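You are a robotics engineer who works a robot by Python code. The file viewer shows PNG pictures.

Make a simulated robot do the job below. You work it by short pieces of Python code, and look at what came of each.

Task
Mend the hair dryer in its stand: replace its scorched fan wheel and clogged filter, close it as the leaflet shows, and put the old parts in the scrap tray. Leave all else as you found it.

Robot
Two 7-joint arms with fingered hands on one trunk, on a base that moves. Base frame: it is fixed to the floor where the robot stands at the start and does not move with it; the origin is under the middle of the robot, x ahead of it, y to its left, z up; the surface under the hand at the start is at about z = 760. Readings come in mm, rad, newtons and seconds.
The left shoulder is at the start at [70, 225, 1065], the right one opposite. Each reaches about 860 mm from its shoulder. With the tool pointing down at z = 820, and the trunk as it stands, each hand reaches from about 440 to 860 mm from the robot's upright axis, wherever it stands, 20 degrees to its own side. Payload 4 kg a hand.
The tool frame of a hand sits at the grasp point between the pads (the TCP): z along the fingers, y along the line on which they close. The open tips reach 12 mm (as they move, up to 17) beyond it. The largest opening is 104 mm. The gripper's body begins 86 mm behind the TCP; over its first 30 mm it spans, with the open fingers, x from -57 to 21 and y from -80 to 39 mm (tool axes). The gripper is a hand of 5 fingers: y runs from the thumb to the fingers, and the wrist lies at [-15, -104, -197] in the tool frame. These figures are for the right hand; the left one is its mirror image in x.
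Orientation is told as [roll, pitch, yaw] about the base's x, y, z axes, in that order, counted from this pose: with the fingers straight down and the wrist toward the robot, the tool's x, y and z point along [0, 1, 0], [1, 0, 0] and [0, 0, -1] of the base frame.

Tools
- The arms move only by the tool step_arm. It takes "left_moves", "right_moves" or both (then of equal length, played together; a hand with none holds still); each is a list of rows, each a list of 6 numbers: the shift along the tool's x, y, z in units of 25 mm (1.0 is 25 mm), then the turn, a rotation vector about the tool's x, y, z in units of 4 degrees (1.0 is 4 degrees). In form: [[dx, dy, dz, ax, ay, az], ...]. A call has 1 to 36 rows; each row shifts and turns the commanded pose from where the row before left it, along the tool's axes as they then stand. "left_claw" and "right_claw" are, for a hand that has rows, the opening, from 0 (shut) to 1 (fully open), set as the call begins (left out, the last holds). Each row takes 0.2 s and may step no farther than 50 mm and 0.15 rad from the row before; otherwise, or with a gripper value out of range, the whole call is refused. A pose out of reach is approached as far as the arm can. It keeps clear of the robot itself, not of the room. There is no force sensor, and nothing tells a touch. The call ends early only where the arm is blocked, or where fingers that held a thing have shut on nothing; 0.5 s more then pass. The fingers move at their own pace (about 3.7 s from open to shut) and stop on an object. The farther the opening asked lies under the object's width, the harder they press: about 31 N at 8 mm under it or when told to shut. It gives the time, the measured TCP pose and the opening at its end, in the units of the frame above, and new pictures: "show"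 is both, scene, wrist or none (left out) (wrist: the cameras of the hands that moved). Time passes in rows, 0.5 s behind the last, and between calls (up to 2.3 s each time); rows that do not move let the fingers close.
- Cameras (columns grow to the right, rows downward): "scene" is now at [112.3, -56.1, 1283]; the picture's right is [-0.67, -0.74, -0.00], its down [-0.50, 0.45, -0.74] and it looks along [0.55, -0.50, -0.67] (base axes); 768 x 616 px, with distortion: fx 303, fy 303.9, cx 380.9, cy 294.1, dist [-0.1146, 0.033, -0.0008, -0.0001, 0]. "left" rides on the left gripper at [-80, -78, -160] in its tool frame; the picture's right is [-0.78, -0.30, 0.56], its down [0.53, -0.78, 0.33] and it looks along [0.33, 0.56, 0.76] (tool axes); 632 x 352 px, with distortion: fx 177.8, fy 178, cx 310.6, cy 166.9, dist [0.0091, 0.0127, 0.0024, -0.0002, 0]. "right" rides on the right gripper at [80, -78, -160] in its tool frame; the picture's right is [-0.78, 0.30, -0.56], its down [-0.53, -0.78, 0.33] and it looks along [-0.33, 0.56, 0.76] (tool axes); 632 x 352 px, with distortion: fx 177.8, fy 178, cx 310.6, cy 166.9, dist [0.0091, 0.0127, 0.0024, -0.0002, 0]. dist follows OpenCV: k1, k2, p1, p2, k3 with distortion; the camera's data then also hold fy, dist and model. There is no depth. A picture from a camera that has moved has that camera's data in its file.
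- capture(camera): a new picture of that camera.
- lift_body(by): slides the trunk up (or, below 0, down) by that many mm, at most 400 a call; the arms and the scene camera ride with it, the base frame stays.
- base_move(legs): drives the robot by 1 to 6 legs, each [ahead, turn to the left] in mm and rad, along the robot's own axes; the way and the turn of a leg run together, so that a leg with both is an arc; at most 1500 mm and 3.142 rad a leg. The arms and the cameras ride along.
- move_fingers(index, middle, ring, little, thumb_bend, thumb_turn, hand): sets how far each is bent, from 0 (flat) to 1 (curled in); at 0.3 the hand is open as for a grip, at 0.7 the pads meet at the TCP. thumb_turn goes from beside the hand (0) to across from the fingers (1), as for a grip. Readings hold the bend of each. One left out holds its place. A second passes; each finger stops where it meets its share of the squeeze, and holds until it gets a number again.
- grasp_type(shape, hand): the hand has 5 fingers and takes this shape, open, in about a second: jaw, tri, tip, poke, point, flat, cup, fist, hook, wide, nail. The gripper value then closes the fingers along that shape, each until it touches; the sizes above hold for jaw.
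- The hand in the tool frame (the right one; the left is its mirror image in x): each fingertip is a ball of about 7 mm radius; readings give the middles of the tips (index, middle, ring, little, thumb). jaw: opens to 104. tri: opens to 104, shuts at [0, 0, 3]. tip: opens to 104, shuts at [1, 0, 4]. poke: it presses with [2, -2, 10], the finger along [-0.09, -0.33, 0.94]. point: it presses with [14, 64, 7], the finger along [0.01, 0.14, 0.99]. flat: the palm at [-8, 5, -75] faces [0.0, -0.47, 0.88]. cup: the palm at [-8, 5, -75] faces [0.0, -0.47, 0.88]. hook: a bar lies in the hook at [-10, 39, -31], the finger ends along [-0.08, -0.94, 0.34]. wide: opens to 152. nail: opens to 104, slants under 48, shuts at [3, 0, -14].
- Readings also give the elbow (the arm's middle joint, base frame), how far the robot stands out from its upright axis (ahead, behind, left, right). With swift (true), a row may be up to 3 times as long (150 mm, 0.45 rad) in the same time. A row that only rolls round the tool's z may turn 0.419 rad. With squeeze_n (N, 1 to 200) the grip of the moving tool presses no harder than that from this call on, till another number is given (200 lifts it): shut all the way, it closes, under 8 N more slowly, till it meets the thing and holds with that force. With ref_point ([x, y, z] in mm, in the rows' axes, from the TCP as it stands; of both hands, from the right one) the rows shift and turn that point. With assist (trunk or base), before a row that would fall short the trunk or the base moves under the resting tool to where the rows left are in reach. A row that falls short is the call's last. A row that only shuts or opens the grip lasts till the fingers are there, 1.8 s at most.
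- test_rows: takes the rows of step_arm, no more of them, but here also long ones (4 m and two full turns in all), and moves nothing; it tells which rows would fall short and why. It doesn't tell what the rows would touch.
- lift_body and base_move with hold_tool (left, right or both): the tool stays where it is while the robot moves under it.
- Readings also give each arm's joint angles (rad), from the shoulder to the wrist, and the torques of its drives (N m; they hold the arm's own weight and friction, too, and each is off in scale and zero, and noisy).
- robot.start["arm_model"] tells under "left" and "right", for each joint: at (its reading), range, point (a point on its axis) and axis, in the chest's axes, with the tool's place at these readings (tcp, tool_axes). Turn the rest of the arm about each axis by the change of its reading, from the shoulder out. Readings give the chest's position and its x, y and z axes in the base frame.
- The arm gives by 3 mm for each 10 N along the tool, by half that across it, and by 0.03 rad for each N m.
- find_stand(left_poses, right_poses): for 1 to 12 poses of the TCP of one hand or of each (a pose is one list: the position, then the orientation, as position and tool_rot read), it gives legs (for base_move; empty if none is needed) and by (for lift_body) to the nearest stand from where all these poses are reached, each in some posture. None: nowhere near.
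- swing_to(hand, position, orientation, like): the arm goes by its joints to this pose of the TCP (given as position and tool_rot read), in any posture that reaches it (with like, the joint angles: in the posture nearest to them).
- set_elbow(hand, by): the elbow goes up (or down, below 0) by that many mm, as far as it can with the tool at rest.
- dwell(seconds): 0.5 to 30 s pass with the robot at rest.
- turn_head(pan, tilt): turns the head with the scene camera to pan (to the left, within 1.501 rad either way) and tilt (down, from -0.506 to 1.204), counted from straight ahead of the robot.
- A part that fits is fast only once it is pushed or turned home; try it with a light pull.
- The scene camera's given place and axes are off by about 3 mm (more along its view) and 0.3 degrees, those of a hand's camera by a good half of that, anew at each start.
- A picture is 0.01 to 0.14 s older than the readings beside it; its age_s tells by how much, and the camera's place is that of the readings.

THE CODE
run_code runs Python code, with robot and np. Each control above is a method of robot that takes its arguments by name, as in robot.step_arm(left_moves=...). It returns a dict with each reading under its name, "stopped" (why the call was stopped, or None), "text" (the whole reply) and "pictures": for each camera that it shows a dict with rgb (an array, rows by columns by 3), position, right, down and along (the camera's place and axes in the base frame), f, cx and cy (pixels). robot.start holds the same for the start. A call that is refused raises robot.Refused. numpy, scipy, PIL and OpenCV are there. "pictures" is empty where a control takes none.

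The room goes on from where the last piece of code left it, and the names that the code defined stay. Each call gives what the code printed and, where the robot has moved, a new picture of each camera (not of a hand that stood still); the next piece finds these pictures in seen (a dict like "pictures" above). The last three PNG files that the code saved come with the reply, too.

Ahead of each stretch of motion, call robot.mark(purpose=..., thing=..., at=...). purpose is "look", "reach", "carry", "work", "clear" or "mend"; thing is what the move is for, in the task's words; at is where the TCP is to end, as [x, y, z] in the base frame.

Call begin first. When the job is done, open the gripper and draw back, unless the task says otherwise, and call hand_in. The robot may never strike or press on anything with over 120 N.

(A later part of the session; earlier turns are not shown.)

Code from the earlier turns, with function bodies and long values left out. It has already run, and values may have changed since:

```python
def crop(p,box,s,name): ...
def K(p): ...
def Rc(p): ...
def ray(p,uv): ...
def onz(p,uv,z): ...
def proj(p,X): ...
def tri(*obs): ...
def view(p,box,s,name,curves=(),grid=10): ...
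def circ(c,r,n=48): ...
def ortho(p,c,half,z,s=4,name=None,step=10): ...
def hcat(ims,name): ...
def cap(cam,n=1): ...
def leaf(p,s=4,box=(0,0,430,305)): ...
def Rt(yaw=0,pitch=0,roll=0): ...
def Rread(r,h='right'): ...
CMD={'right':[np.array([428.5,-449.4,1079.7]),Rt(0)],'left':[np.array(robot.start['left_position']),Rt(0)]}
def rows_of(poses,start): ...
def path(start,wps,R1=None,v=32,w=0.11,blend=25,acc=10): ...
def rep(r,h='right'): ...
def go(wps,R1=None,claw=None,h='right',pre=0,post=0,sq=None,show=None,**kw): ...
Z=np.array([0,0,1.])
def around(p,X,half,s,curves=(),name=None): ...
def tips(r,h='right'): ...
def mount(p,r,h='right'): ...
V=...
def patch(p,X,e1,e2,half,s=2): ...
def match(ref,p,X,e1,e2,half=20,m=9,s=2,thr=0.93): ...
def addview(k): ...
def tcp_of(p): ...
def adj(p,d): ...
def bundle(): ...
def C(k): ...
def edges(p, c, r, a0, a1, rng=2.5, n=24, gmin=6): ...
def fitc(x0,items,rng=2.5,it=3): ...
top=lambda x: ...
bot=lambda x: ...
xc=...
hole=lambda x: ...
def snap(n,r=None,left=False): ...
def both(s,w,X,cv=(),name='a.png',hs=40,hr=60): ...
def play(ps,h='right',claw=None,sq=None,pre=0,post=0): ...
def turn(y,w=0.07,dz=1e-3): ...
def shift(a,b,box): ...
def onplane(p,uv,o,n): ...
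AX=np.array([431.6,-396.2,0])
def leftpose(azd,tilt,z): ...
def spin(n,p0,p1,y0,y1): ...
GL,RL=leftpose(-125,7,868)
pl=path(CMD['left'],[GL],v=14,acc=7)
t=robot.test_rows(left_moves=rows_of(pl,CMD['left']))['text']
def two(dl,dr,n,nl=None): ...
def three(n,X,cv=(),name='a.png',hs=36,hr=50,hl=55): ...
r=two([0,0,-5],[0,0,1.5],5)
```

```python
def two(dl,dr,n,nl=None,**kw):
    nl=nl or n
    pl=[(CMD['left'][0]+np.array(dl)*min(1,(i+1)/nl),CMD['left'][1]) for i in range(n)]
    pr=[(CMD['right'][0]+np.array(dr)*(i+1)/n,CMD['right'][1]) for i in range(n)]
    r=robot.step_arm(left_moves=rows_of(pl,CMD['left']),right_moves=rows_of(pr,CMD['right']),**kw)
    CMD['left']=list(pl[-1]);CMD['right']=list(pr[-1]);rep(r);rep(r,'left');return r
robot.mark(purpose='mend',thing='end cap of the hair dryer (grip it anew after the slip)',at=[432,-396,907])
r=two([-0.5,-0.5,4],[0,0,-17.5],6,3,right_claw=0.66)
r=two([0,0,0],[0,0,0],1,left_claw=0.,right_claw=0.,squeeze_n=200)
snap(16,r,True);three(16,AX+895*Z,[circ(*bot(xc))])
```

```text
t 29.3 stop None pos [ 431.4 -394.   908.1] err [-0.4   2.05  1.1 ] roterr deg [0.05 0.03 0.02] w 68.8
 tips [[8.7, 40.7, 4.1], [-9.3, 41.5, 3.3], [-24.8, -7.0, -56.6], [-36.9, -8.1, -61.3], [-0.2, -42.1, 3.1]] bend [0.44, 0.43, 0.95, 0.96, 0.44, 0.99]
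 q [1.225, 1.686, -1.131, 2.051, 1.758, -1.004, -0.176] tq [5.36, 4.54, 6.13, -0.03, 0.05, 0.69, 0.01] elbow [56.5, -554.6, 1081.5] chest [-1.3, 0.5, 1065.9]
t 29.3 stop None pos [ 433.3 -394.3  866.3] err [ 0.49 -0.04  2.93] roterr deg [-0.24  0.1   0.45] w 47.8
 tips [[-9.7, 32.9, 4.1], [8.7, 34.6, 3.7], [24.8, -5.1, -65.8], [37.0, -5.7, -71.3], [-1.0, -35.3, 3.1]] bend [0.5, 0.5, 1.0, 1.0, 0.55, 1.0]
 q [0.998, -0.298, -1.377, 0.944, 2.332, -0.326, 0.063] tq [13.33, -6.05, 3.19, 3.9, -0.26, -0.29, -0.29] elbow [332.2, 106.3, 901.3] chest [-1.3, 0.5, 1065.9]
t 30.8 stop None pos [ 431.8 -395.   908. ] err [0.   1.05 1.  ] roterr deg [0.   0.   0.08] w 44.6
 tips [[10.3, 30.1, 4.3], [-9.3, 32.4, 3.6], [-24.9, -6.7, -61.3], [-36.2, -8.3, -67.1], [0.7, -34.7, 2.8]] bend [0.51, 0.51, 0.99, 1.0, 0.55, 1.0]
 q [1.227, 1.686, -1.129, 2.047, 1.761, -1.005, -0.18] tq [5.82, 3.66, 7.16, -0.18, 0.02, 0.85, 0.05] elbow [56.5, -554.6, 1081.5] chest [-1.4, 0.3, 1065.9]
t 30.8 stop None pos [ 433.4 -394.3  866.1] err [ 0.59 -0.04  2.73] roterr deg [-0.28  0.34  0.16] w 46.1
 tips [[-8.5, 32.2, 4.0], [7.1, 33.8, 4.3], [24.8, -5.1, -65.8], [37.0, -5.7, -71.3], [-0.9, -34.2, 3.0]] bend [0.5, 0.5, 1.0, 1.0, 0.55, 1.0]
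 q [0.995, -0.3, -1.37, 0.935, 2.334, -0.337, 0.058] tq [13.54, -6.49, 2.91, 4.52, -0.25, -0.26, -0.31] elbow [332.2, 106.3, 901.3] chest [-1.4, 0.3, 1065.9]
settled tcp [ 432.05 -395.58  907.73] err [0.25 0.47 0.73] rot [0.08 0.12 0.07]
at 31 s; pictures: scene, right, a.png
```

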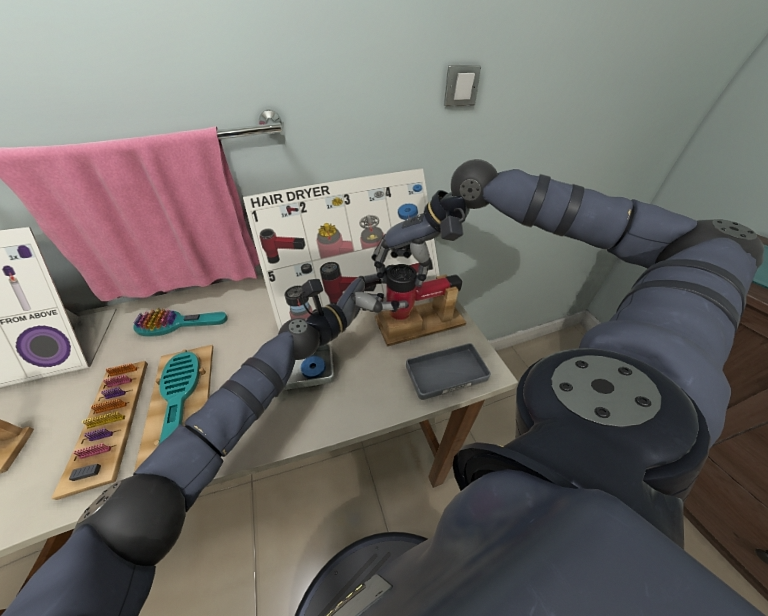

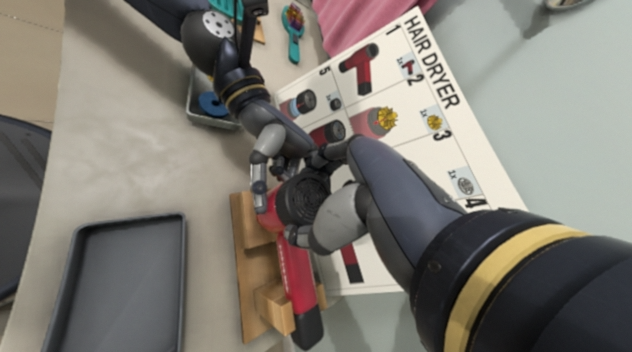

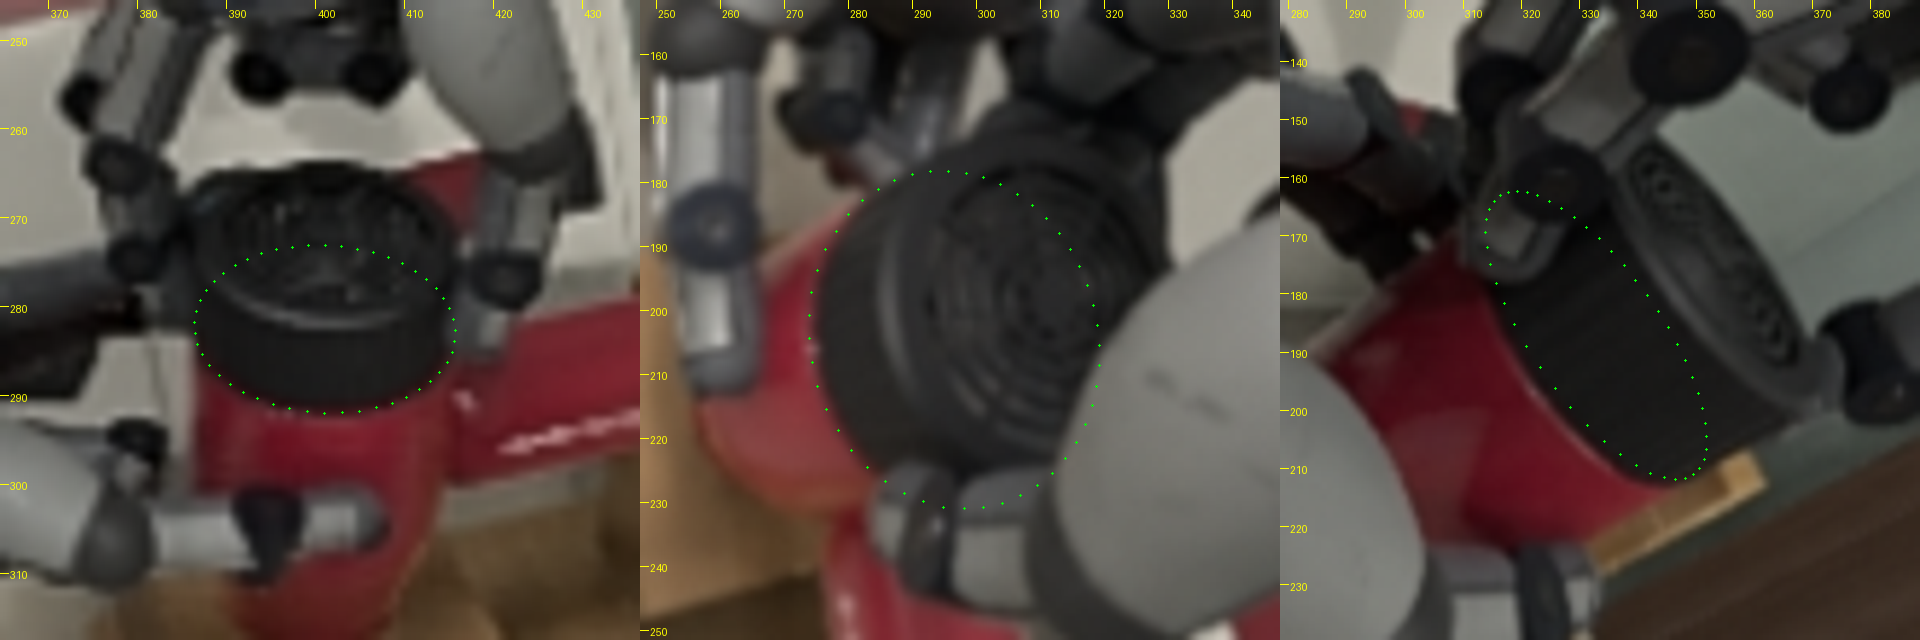

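```python
robot.mark(purpose='work',thing='end cap of the hair dryer',at=[432,-396,919])
r=two([0,0,-5],[0,0,12],6)
snap(17,r,True);three(17,AX+895*Z,[circ(*bot(xc))])
```

```text
t 32.3 stop None pos [ 431.  -398.5  911.2] err [-0.8  -2.45 -7.8 ] roterr deg [0.1  0.39 0.08] w 41.9
 tips [[8.7, 31.6, 4.0], [-9.3, 32.4, 3.6], [-25.3, -5.6, -64.8], [-37.6, -4.6, -71.3], [0.7, -34.7, 2.8]] bend [0.51, 0.51, 1.0, 1.0, 0.55, 1.0]
 q [1.23, 1.684, -1.117, 2.046, 1.768, -1.023, -0.178] tq [13.64, 4.14, 14.23, -0.51, 1.25, 3.2, 0.27] elbow [56.5, -554.6, 1081.5] chest [0.6, -0.6, 1066.4]
t 32.3 stop None pos [ 433.4 -395.5  867. ] err [ 0.59 -1.24  8.63] roterr deg [-0.65  0.31  0.05] w 45.6
 tips [[-10.2, 33.0, 3.9], [7.4, 33.4, 4.0], [24.8, -5.1, -65.8], [37.0, -5.7, -71.3], [-3.7, -34.7, 3.4]] bend [0.5, 0.5, 1.0, 1.0, 0.55, 0.99]
 q [0.986, -0.305, -1.356, 0.929, 2.334, -0.349, 0.042] tq [8.66, -3.66, -0.12, 0.08, -1.33, -0.55, -0.66] elbow [329.5, 109.9, 900.1] chest [0.6, -0.6, 1066.4]
settled tcp [ 432.82 -396.07  911.4 ] err [ 1.02 -0.02 -7.6 ] rot [0.1  0.34 0.06]
at 32 s; pictures: scene, right, a.png
```

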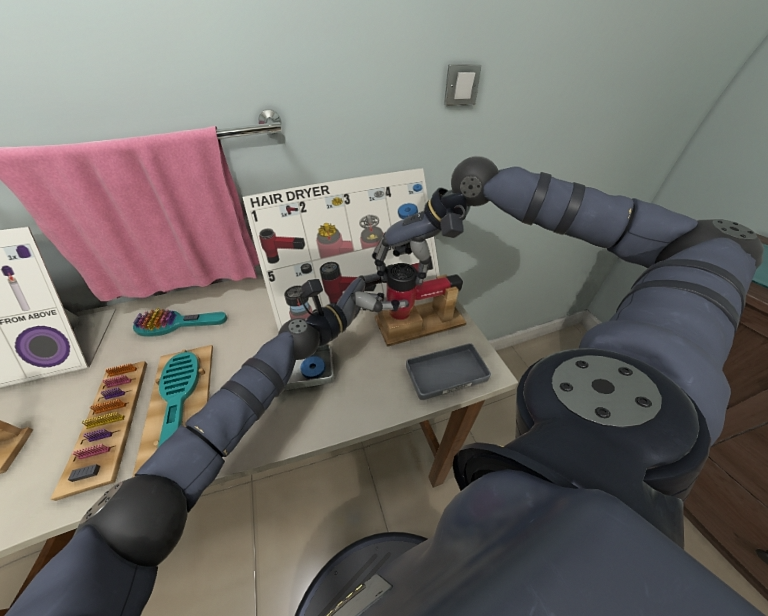

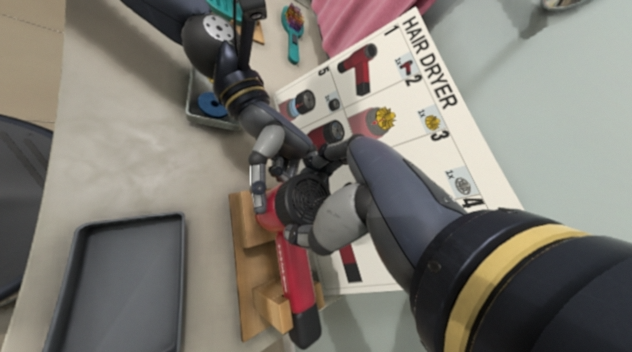

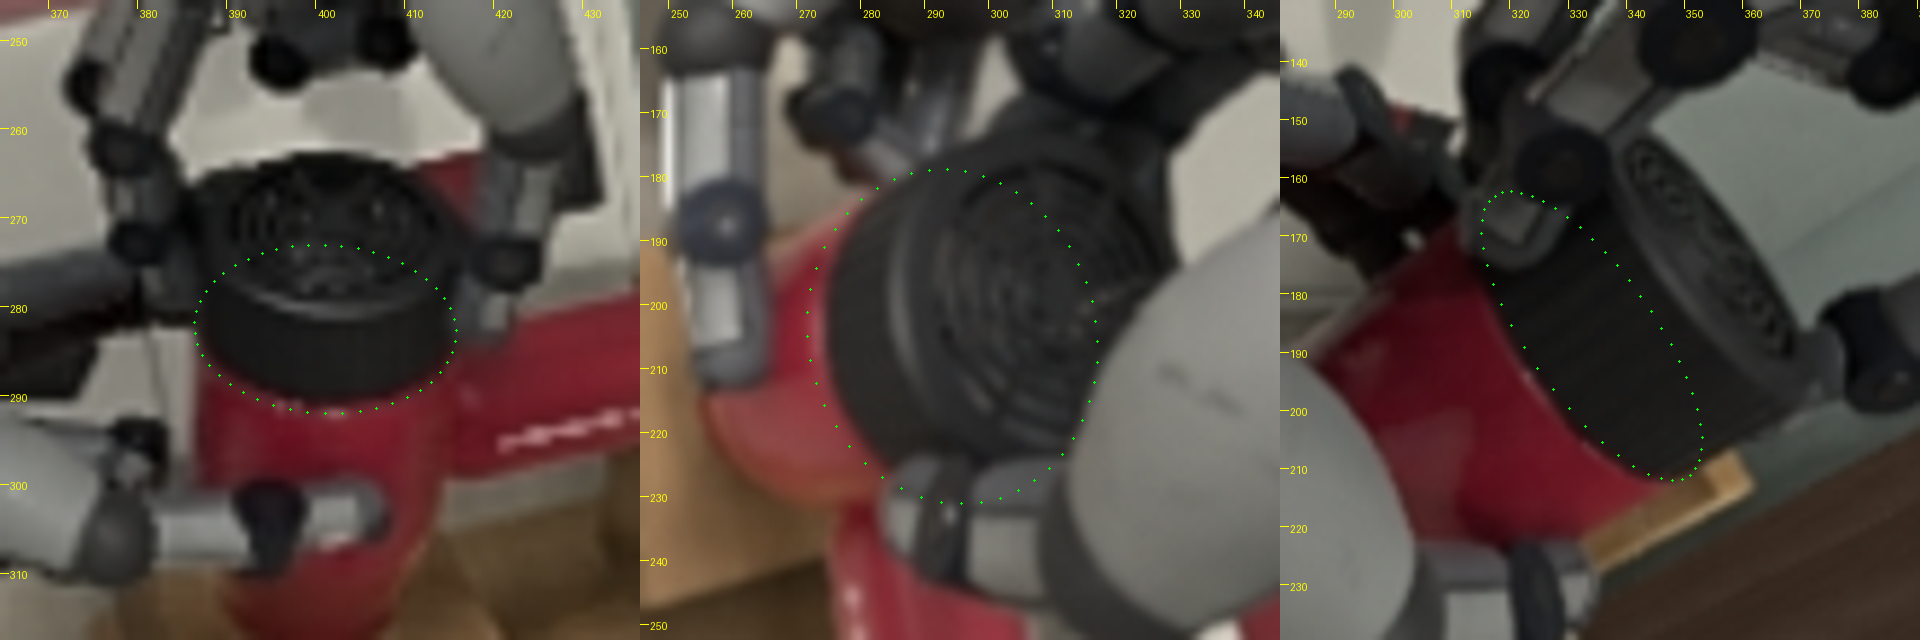

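```python
r=two([0,0,-3.5],[0,0,3],4)
snap(18,r,True);three(18,AX+895*Z,[circ(*bot(xc))])
```

```text
t 33.3 stop None pos [ 431.2 -398.9  911.6] err [ -0.6   -2.85 -10.4 ] roterr deg [0.28 0.43 0.08] w 41.7
 tips [[8.7, 31.6, 4.0], [-9.3, 32.4, 3.6], [-25.3, -5.6, -64.8], [-37.6, -4.6, -71.3], [0.7, -34.7, 2.8]] bend [0.51, 0.51, 1.0, 1.0, 0.55, 1.0]
 q [1.232, 1.684, -1.114, 2.042, 1.77, -1.03, -0.178] tq [14.99, 4.63, 16.1, -0.18, 1.44, 3.55, 0.37] elbow [53.3, -557.6, 1078.0] chest [1.7, -0.9, 1065.6]
t 33.3 stop None pos [ 432.6 -396.3  865.4] err [-0.21 -2.04 10.53] roterr deg [-1.12 -0.06 -0.07] w 46.1
 tips [[-10.9, 32.9, 4.9], [7.1, 34.6, 3.7], [24.8, -5.1, -65.8], [37.0, -5.7, -71.3], [-5.3, -33.4, 3.3]] bend [0.49, 0.5, 1.0, 1.0, 0.55, 0.98]
 q [0.991, -0.304, -1.37, 0.925, 2.398, -0.346, -0.017] tq [5.8, -2.44, -1.77, -1.5, -1.83, -1.0, -0.63] elbow [333.0, 109.2, 903.2] chest [1.7, -0.9, 1065.6]
settled tcp [ 433.01 -396.92  910.34] err [  1.21  -0.87 -11.66] rot [0.19 0.45 0.05]
at 33 s; pictures: scene, a.png
```

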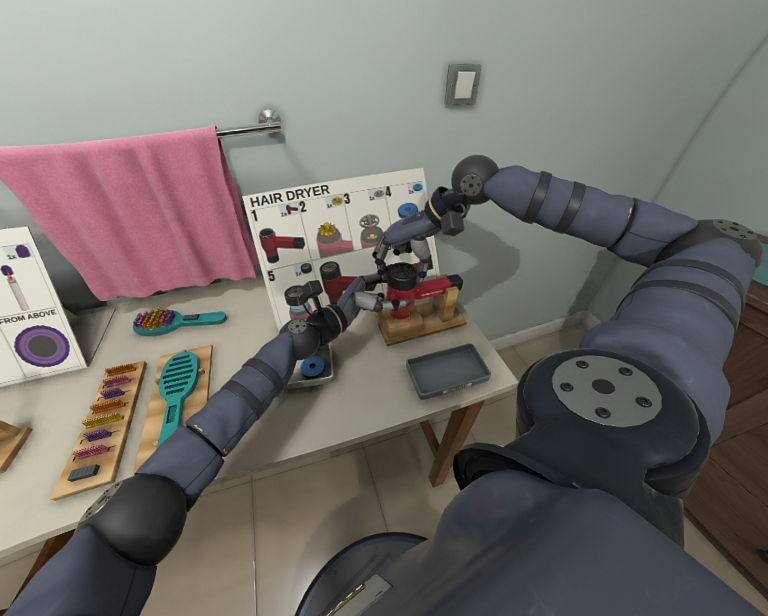

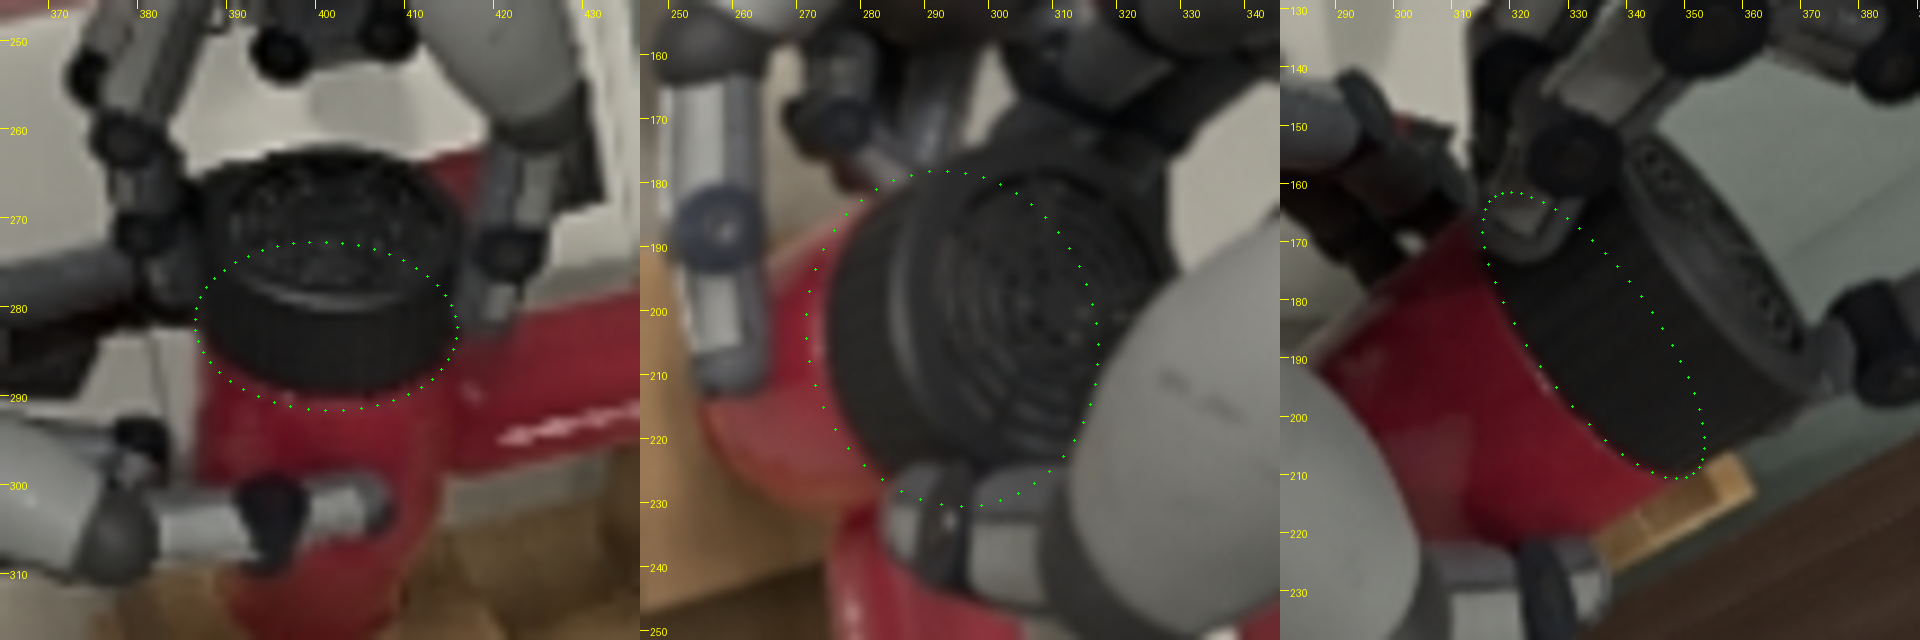

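```python
r=two([0,0,7],[0,0,-8],3)
r=play(turn(45,w=0.05))
snap(19,r,True);three(19,AX+895*Z,[circ(*bot(xc))],'a.png')
if r['right_position'][2]-CMD['right'][0][2]<-2:
    r=play(turn(65,w=0.05))
    snap(20,r,True);three(20,AX+895*Z,[circ(*bot(xc))],'b.png')
```

```text
t 34.4 stop None pos [ 431.4 -395.6  909.5] err [-0.4   0.45 -4.5 ] roterr deg [0.22 0.19 0.25] w 41.7
 tips [[9.0, 32.1, 4.3], [-9.3, 32.4, 3.6], [-25.3, -5.6, -64.8], [-37.6, -4.6, -71.3], [0.7, -34.7, 2.8]] bend [0.51, 0.51, 1.0, 1.0, 0.55, 1.0]
 q [1.227, 1.684, -1.115, 2.046, 1.765, -1.019, -0.176] tq [10.95, 3.73, 11.74, -0.6, 0.8, 2.39, 0.23] elbow [54.8, -555.5, 1079.2] chest [1.3, -0.7, 1065.6]
t 34.4 stop None pos [ 433.4 -395.4  866.3] err [ 0.59 -1.14  4.43] roterr deg [-0.66 -0.1  -0.07] w 46.2
 tips [[-10.0, 32.9, 3.5], [7.3, 33.9, 3.9], [24.8, -5.1, -65.8], [37.0, -5.7, -71.3], [-3.4, -34.2, 3.3]] bend [0.5, 0.5, 1.0, 1.0, 0.55, 0.98]
 q [1.004, -0.3, -1.382, 0.932, 2.393, -0.337, 0.005] tq [12.17, -5.98, 2.07, 2.52, -0.42, -0.46, -0.16] elbow [333.7, 112.4, 900.9] chest [1.3, -0.7, 1065.6]
6 rows
t 36.0 stop None pos [ 431.6 -395.8  909.7] err [-0.2   0.25 -4.3 ] roterr deg [-0.12 -0.04 -0.48] w 41.0
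 tips [[9.0, 32.1, 4.3], [-11.0, 31.1, 3.7], [-25.3, -5.6, -64.8], [-37.6, -4.6, -71.3], [0.8, -35.1, 2.5]] bend [0.51, 0.51, 1.0, 1.0, 0.55, 1.0]
 q [1.229, 1.641, -1.112, 1.948, 1.937, -1.098, -0.52] tq [11.52, 3.54, 11.94, 0.35, 1.75, 1.92, 0.08] elbow [70.5, -554.4, 1072.2] chest [1.3, -0.8, 1065.6]
settled tcp [ 434.61 -396.06  910.56] err [ 2.81 -0.   -3.44] rot [-0.08 -0.08 -0.43]
7 rows
t 37.6 stop None pos [ 431.2 -395.3  909.6] err [-0.6   0.75 -4.4 ] roterr deg [ 0.31 -0.02 -0.31] w 40.3
 tips [[9.9, 31.1, 4.0], [-9.1, 31.8, 3.3], [-25.3, -5.6, -64.8], [-37.6, -4.6, -71.3], [-0.3, -34.5, 2.3]] bend [0.51, 0.51, 1.0, 1.0, 0.55, 1.0]
 q [1.227, 1.545, -1.091, 1.799, 2.098, -1.29, -0.913] tq [12.84, 4.63, 11.41, -0.12, 1.77, 1.55, 0.09] elbow [97.4, -554.2, 1063.4] chest [1.5, -0.8, 1065.6]
settled tcp [ 433.53 -394.17  909.59] err [ 1.73  1.88 -4.41] rot [ 0.36 -0.03 -0.23]
at 38 s; pictures: scene, right, a.png, b.png
```

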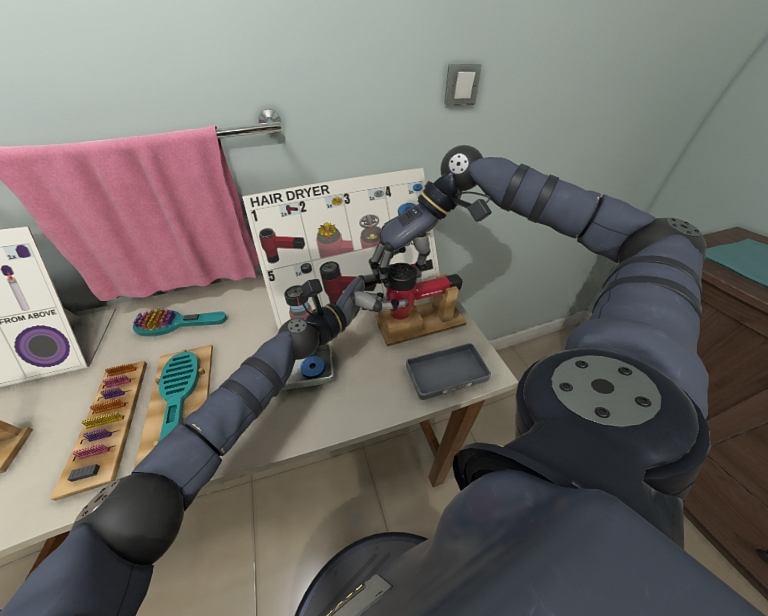

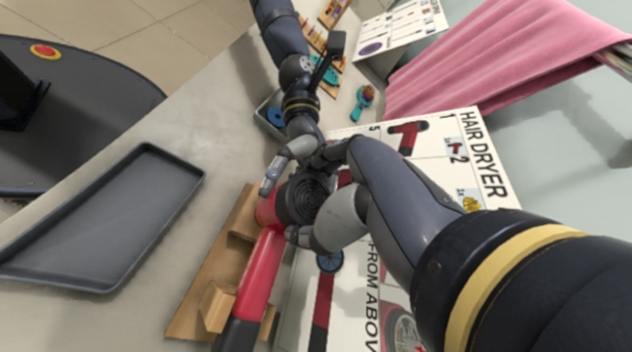

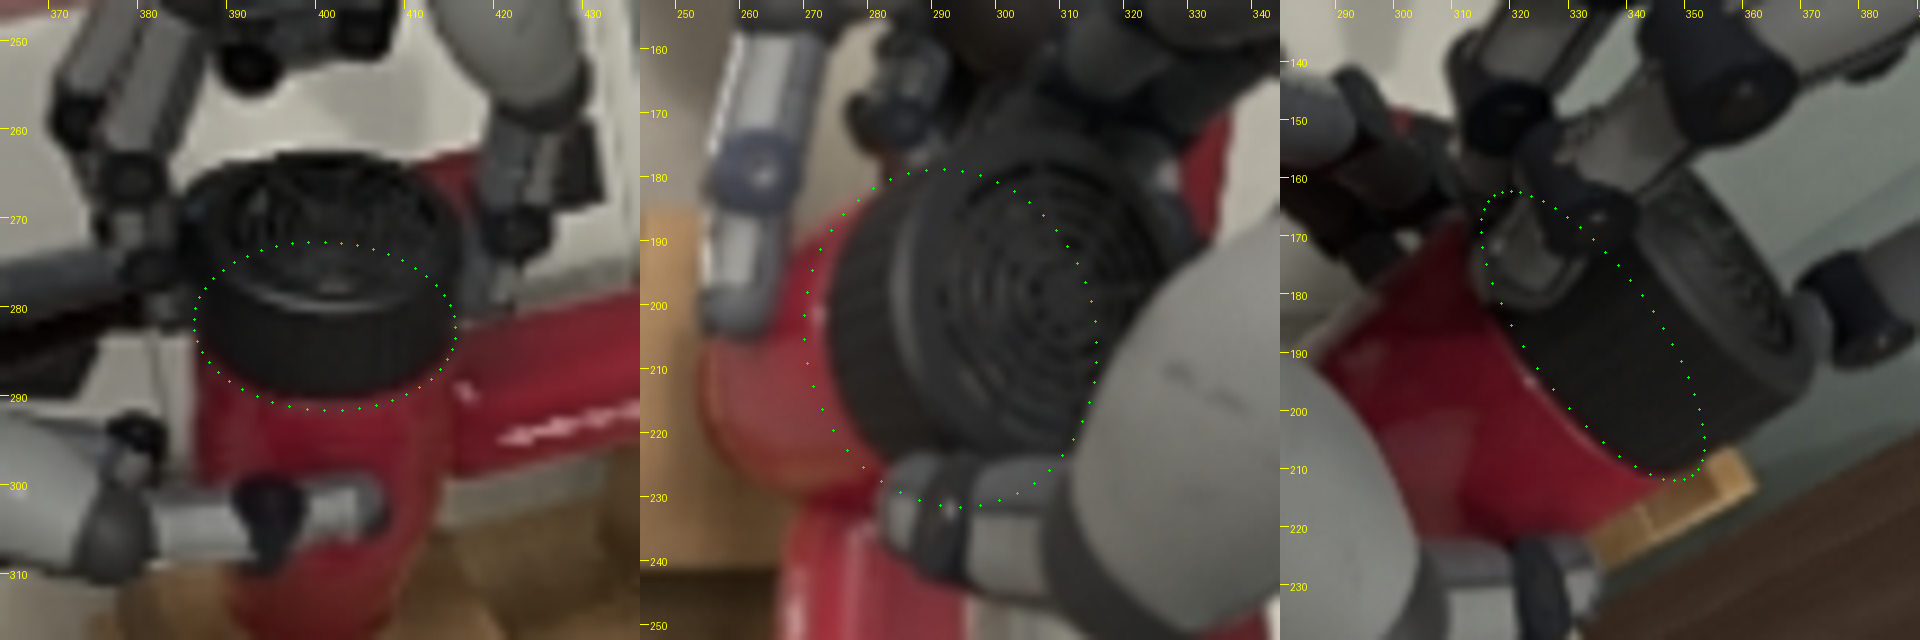

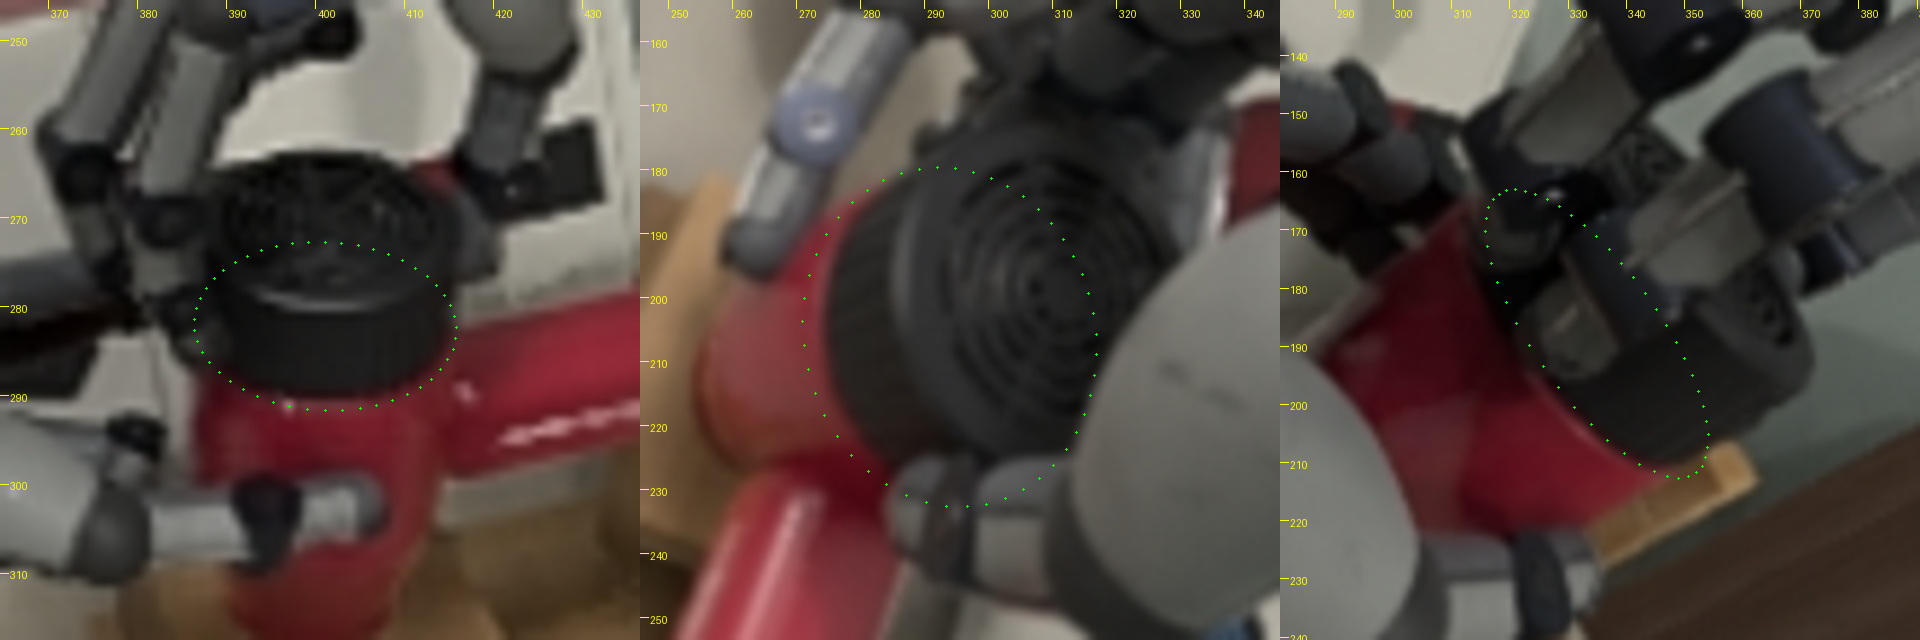

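```python
p0=CMD['right'][0]-7*Z
ys=[80,100,80,60,40,20,0,-15,-30,-45,-60,-75,-90]
print(robot.test_rows(right_moves=rows_of([(p0,Rt(y)) for y in ys],CMD['right']))['text'])
hcat([view(C(k),(322,185,376,220),12,None).point(lambda v:min(255,v*2)) for k in('L13','L17','L20')],'a.png')
for k in ('L13','L16','L17','L18','L19','L20'):print(k,shift('L16',k,(326,196,340,210)))
hcat([leaf(C('L12'),12,(120,80,200,150)),leaf(C('L12'),12,(25,205,95,290))],'b.png')
```

```text
every row is in reach
right fingertips at the last pose, as now bent (base frame): [[442.0, -426.0, 903.0], [423.0, -427.0, 903.0], [407.0, -390.0, 972.0], [395.0, -390.0, 978.0], [431.0, -360.0, 904.0]]
L13 [-1.55  0.66]
L16 [0. 0.]
L17 [ 1.72 -0.53]
L18 [ 3.47 -2.61]
L19 [ 1.5  -1.96]
L20 [ 3.41 -0.36]
at 38 s; pictures: scene, a.png, b.png
```

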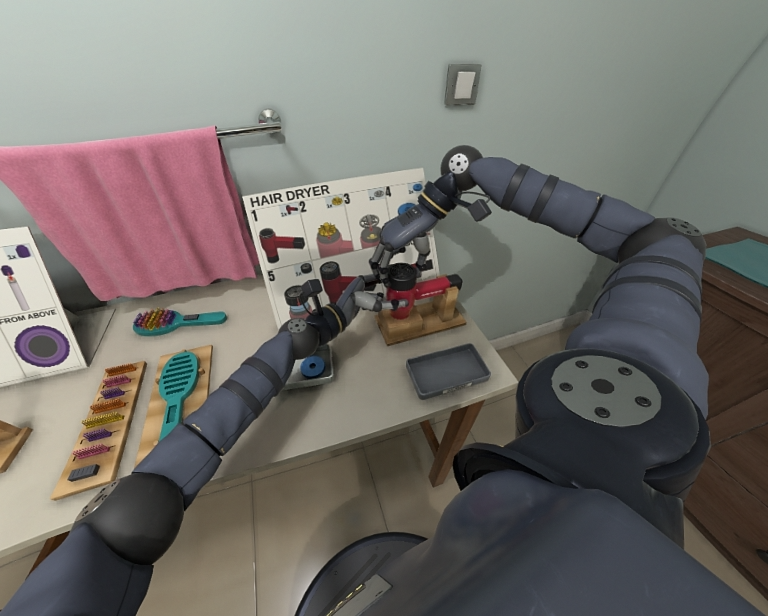

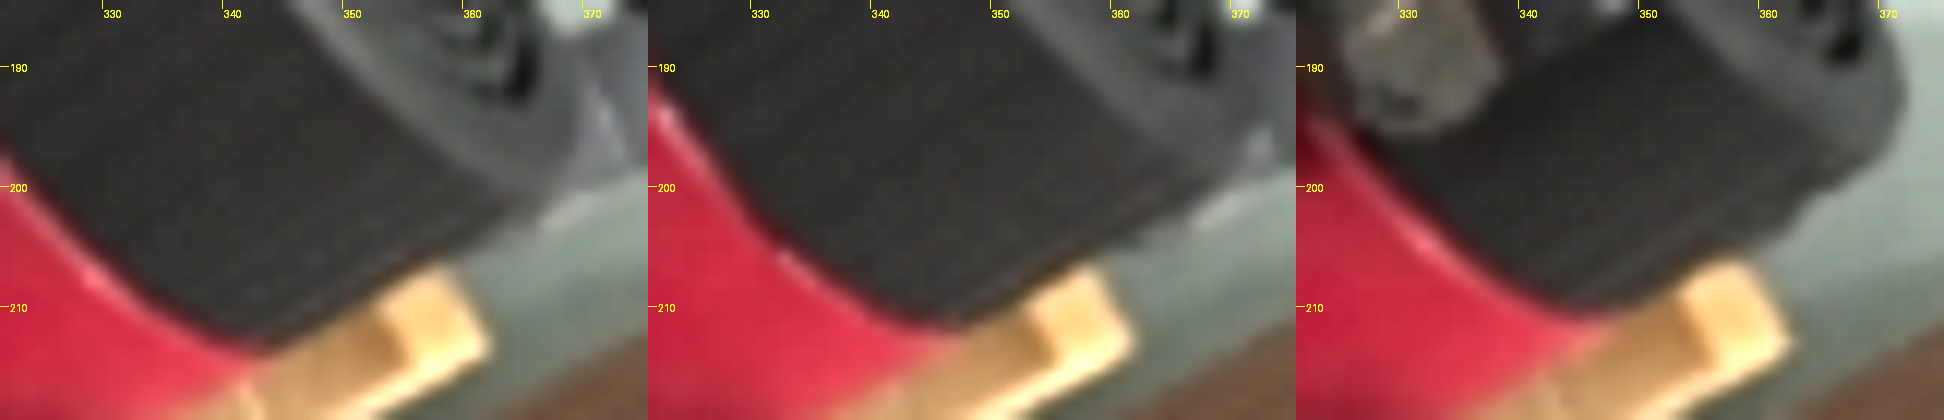

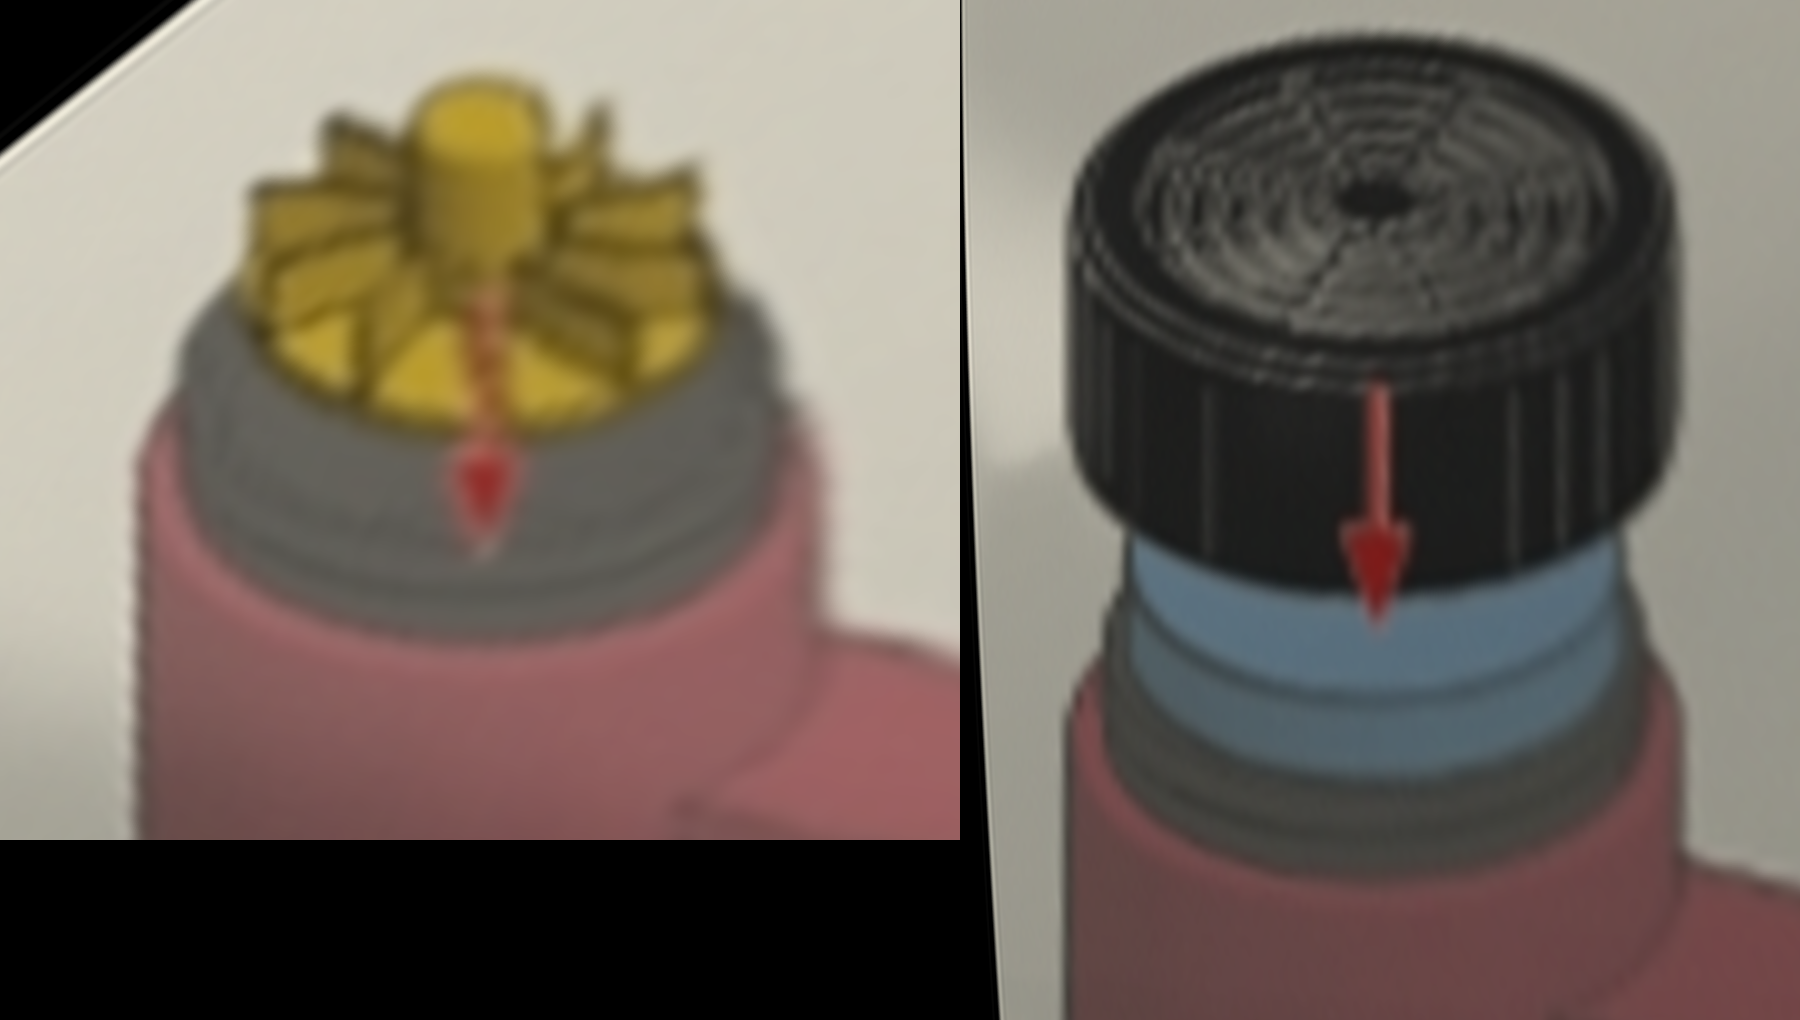

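```python
robot.mark(purpose='work',thing='end cap of the hair dryer (unscrew)',at=[432,-395,909])
PC=np.array([432.0,-395.4,909.0])
r=play(path(CMD['right'],[PC+1*Z],Rt(95),w=0.12,v=3,acc=3))
snap(21,r,True)
r=go(None,claw=0.70,post=1)
r=play(spin(15,CMD['right'][0],PC,95,-60))
snap(22,r,True);three(22,AX+895*Z,[circ(*bot(xc)),tips(r)],'a.png')
```

```text
5 rows
t 38.9 stop None pos [ 432.1 -395.3  907.8] err [ 0.1  0.1 -2.2] roterr deg [ 0.36 -0.2   0.05] w 41.1
 tips [[9.9, 31.1, 4.0], [-9.2, 31.2, 3.7], [-25.3, -5.6, -64.8], [-37.6, -4.6, -71.3], [0.4, -35.0, 2.4]] bend [0.52, 0.51, 1.0, 1.0, 0.55, 1.0]
 q [1.237, 1.363, -1.051, 1.604, 2.154, -1.646, -1.351] tq [12.03, 2.47, 8.84, 0.38, 1.7, 0.84, -0.01] elbow [154.8, -545.0, 1047.2] chest [0.3, -0.8, 1065.8]
settled tcp [ 431.92 -393.4   909.99] err [-0.08  2.   -0.01] rot [ 0.38 -0.17 -0.01]
1 rows
t 40.4 stop None pos [ 430.9 -393.8  909.3] err [-1.1  1.6 -0.7] roterr deg [0.11 0.01 0.17] w 76.6
 tips [[8.7, 42.8, 3.8], [-9.6, 44.0, 4.1], [-24.7, -6.7, -57.3], [-37.3, -8.9, -61.7], [0.6, -45.7, 2.3]] bend [0.42, 0.42, 0.97, 0.97, 0.39, 0.99]
 q [1.241, 1.361, -1.051, 1.602, 2.154, -1.651, -1.347] tq [9.25, 4.57, 6.22, 0.36, 0.65, 0.08, 0.03] elbow [156.6, -545.8, 1046.6] chest [0.7, -0.5, 1063.9]
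15 rows
t 43.8 stop None pos [ 430.8 -394.6  910.4] err [-1.2  0.8  1.4] roterr deg [ 0.06 -0.23  0.01] w 75.2
 tips [[8.7, 42.8, 3.8], [-9.6, 44.0, 4.1], [-25.4, -8.0, -56.3], [-35.7, -7.3, -62.0], [-1.0, -44.2, 3.5]] bend [0.42, 0.42, 0.95, 0.96, 0.41, 0.99]
 q [1.234, 1.326, -1.049, 2.258, 0.986, -1.963, 1.77] tq [8.87, 3.08, 5.31, -0.54, -0.62, -0.28, 0.01] elbow [164.6, -539.5, 1042.1] chest [-0.0, 0.4, 1066.9]
settled tcp [ 430.38 -395.05  909.9 ] err [-1.62  0.35  0.9 ] rot [ 0.02 -0.3  -0.05]
at 44 s; pictures: scene, right, a.png
```

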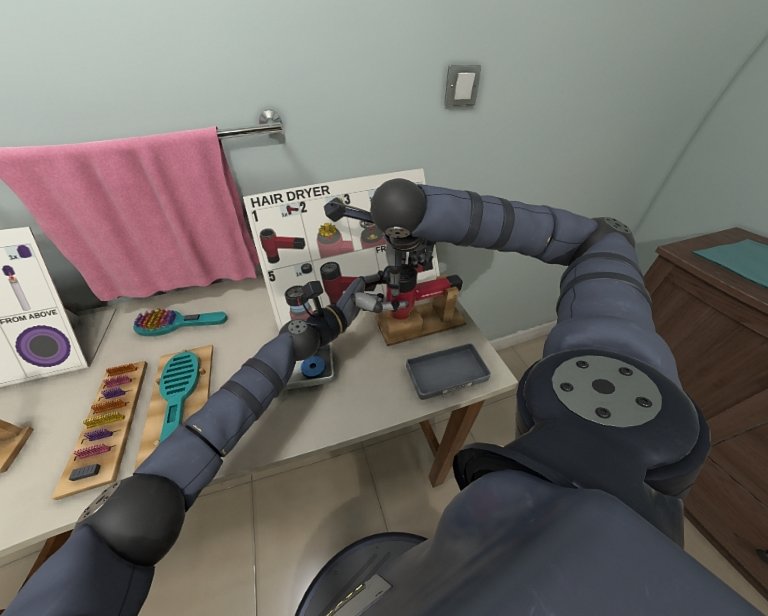

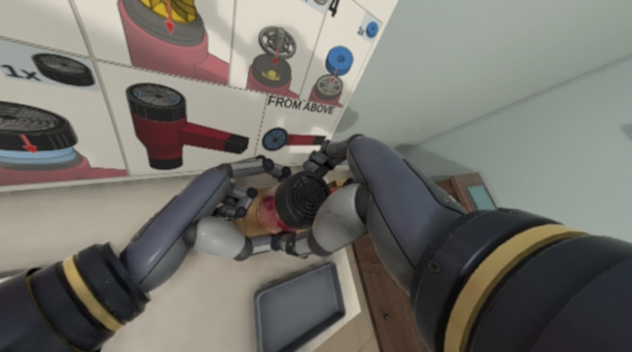

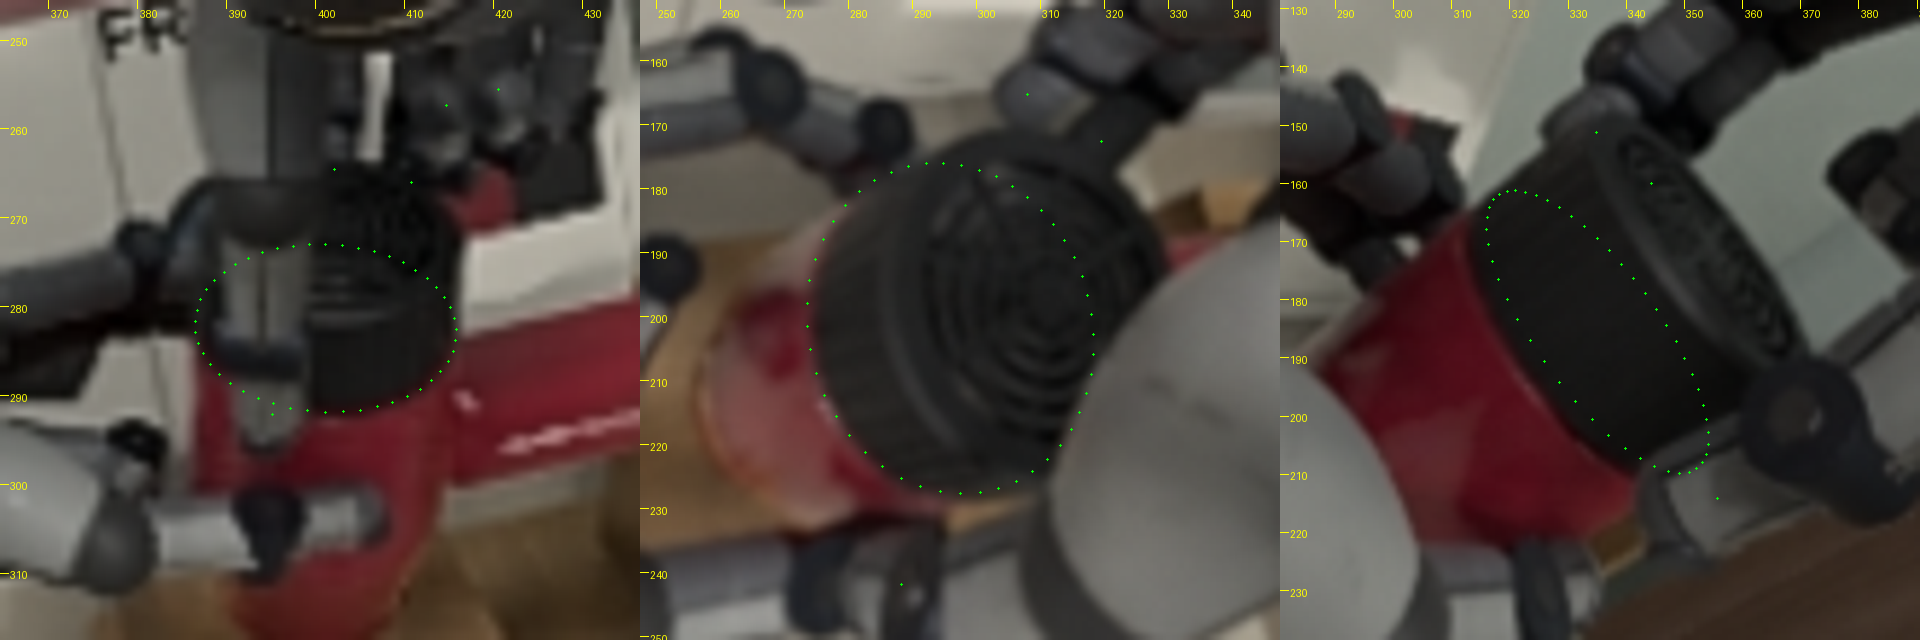

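```python
r=go(None,claw=0.36,post=1,sq=25)
n=22;ims=[]
for y in (10,62,95):
    r=play(path(CMD['right'],[PC+[0,0,4+y*1e-3]],Rt(y),w=0.14,v=3,acc=1.5) if y!=10 else spin(11,PC,PC+4*Z,-60,10))
    n+=1;snap(n,r,True);ims.append(view(C('L%d'%n),(300,135,385,225),7,None).point(lambda v:min(255,v*1.6)))
    print('left',r['left_position'],r['left_joint torques'])
    e=(r['right_position'][2]+tcp_of(V['R%d'%n][1])[0][2])/2-CMD['right'][0][2]
    if e>-0.8 or r['stopped']:break
hcat(ims,'a.png');three(n,AX+895*Z,[circ(*bot(xc))],'b.png')
```

```text
1 rows
t 45.1 stop None pos [ 431.1 -395.   909.9] err [-0.9  0.4  0.9] roterr deg [ 0.07 -0.23  0.18] w 48.9
 tips [[9.7, 33.1, 3.6], [-9.6, 33.8, 3.7], [-24.6, -6.6, -60.9], [-35.9, -6.7, -65.6], [-0.6, -33.2, 2.8]] bend [0.5, 0.5, 0.99, 0.99, 0.55, 1.0]
 q [1.234, 1.326, -1.049, 2.257, 0.984, -1.962, 1.765] tq [8.29, 3.4, 5.51, 0.67, -0.53, -0.01, 0.02] elbow [164.6, -539.5, 1042.1] chest [0.1, 0.1, 1066.9]
11 rows
t 47.7 stop None pos [ 433.1 -395.1  911.1] err [ 1.1  0.3 -1.9] roterr deg [ 0.01  0.29 -0.09] w 45.3
 tips [[9.1, 32.2, 4.3], [-10.0, 32.3, 4.1], [-24.6, -4.2, -65.5], [-37.1, -4.8, -70.8], [0.1, -33.8, 2.5]] bend [0.51, 0.5, 1.0, 1.0, 0.55, 1.0]
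 q [1.15, 1.703, -1.035, 2.171, 1.464, -1.031, 0.368] tq [8.03, 4.32, 9.43, -0.93, -0.14, 1.86, 0.19] elbow [49.1, -552.2, 1084.5] chest [0.4, 0.3, 1065.7]
settled tcp [ 431.55 -395.92  910.65] err [-0.45 -0.52 -2.35] rot [ 0.06  0.18 -0.18]
left [433.4, -394.4, 865.6] [12.61, -6.52, 2.53, 4.34, -0.07, -0.94, 0.03]
8 rows
t 49.7 stop None pos [ 432.  -396.2  910.6] err [ 0.   -0.8  -2.46] roterr deg [ 0.15 -0.21  0.11] w 45.4
 tips [[8.6, 30.7, 3.5], [-9.8, 32.1, 4.0], [-24.6, -4.2, -65.5], [-37.1, -4.8, -70.8], [-0.2, -34.5, 2.5]] bend [0.51, 0.51, 1.0, 1.0, 0.55, 1.0]
 q [1.22, 1.56, -1.084, 1.82, 2.082, -1.264, -0.867] tq [9.07, 3.51, 8.94, 0.38, 1.29, 1.0, 0.18] elbow [95.9, -556.1, 1066.7] chest [-0.4, 0.3, 1066.0]
settled tcp [ 432.74 -394.29  911.09] err [ 0.74  1.11 -1.97] rot [ 0.21 -0.19  0.12]
left [433.2, -394.3, 865.7] [12.27, -6.95, 2.77, 4.26, -0.13, -0.71, 0.0]
6 rows
t 51.2 stop None pos [ 432.1 -395.7  911. ] err [ 0.1 -0.3 -2.1] roterr deg [ 0.36 -0.14 -0.23] w 44.9
 tips [[9.7, 30.9, 4.2], [-8.3, 32.1, 3.9], [-24.6, -4.2, -65.5], [-37.1, -4.8, -70.8], [-0.2, -34.5, 2.5]] bend [0.51, 0.51, 1.0, 1.0, 0.55, 1.0]
 q [1.236, 1.363, -1.038, 1.604, 2.154, -1.651, -1.344] tq [11.55, 2.34, 8.11, 1.73, 1.67, 0.68, -0.05] elbow [153.5, -548.1, 1048.4] chest [-0.5, 0.4, 1066.1]
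settled tcp [ 431.26 -393.79  910.81] err [-0.74  1.61 -2.29] rot [ 0.36 -0.12 -0.19]
left [433.4, -394.1, 865.8] [12.28, -7.09, 2.08, 4.17, -0.1, -0.75, 0.04]
at 51 s; pictures: scene, right, a.png, b.png
```

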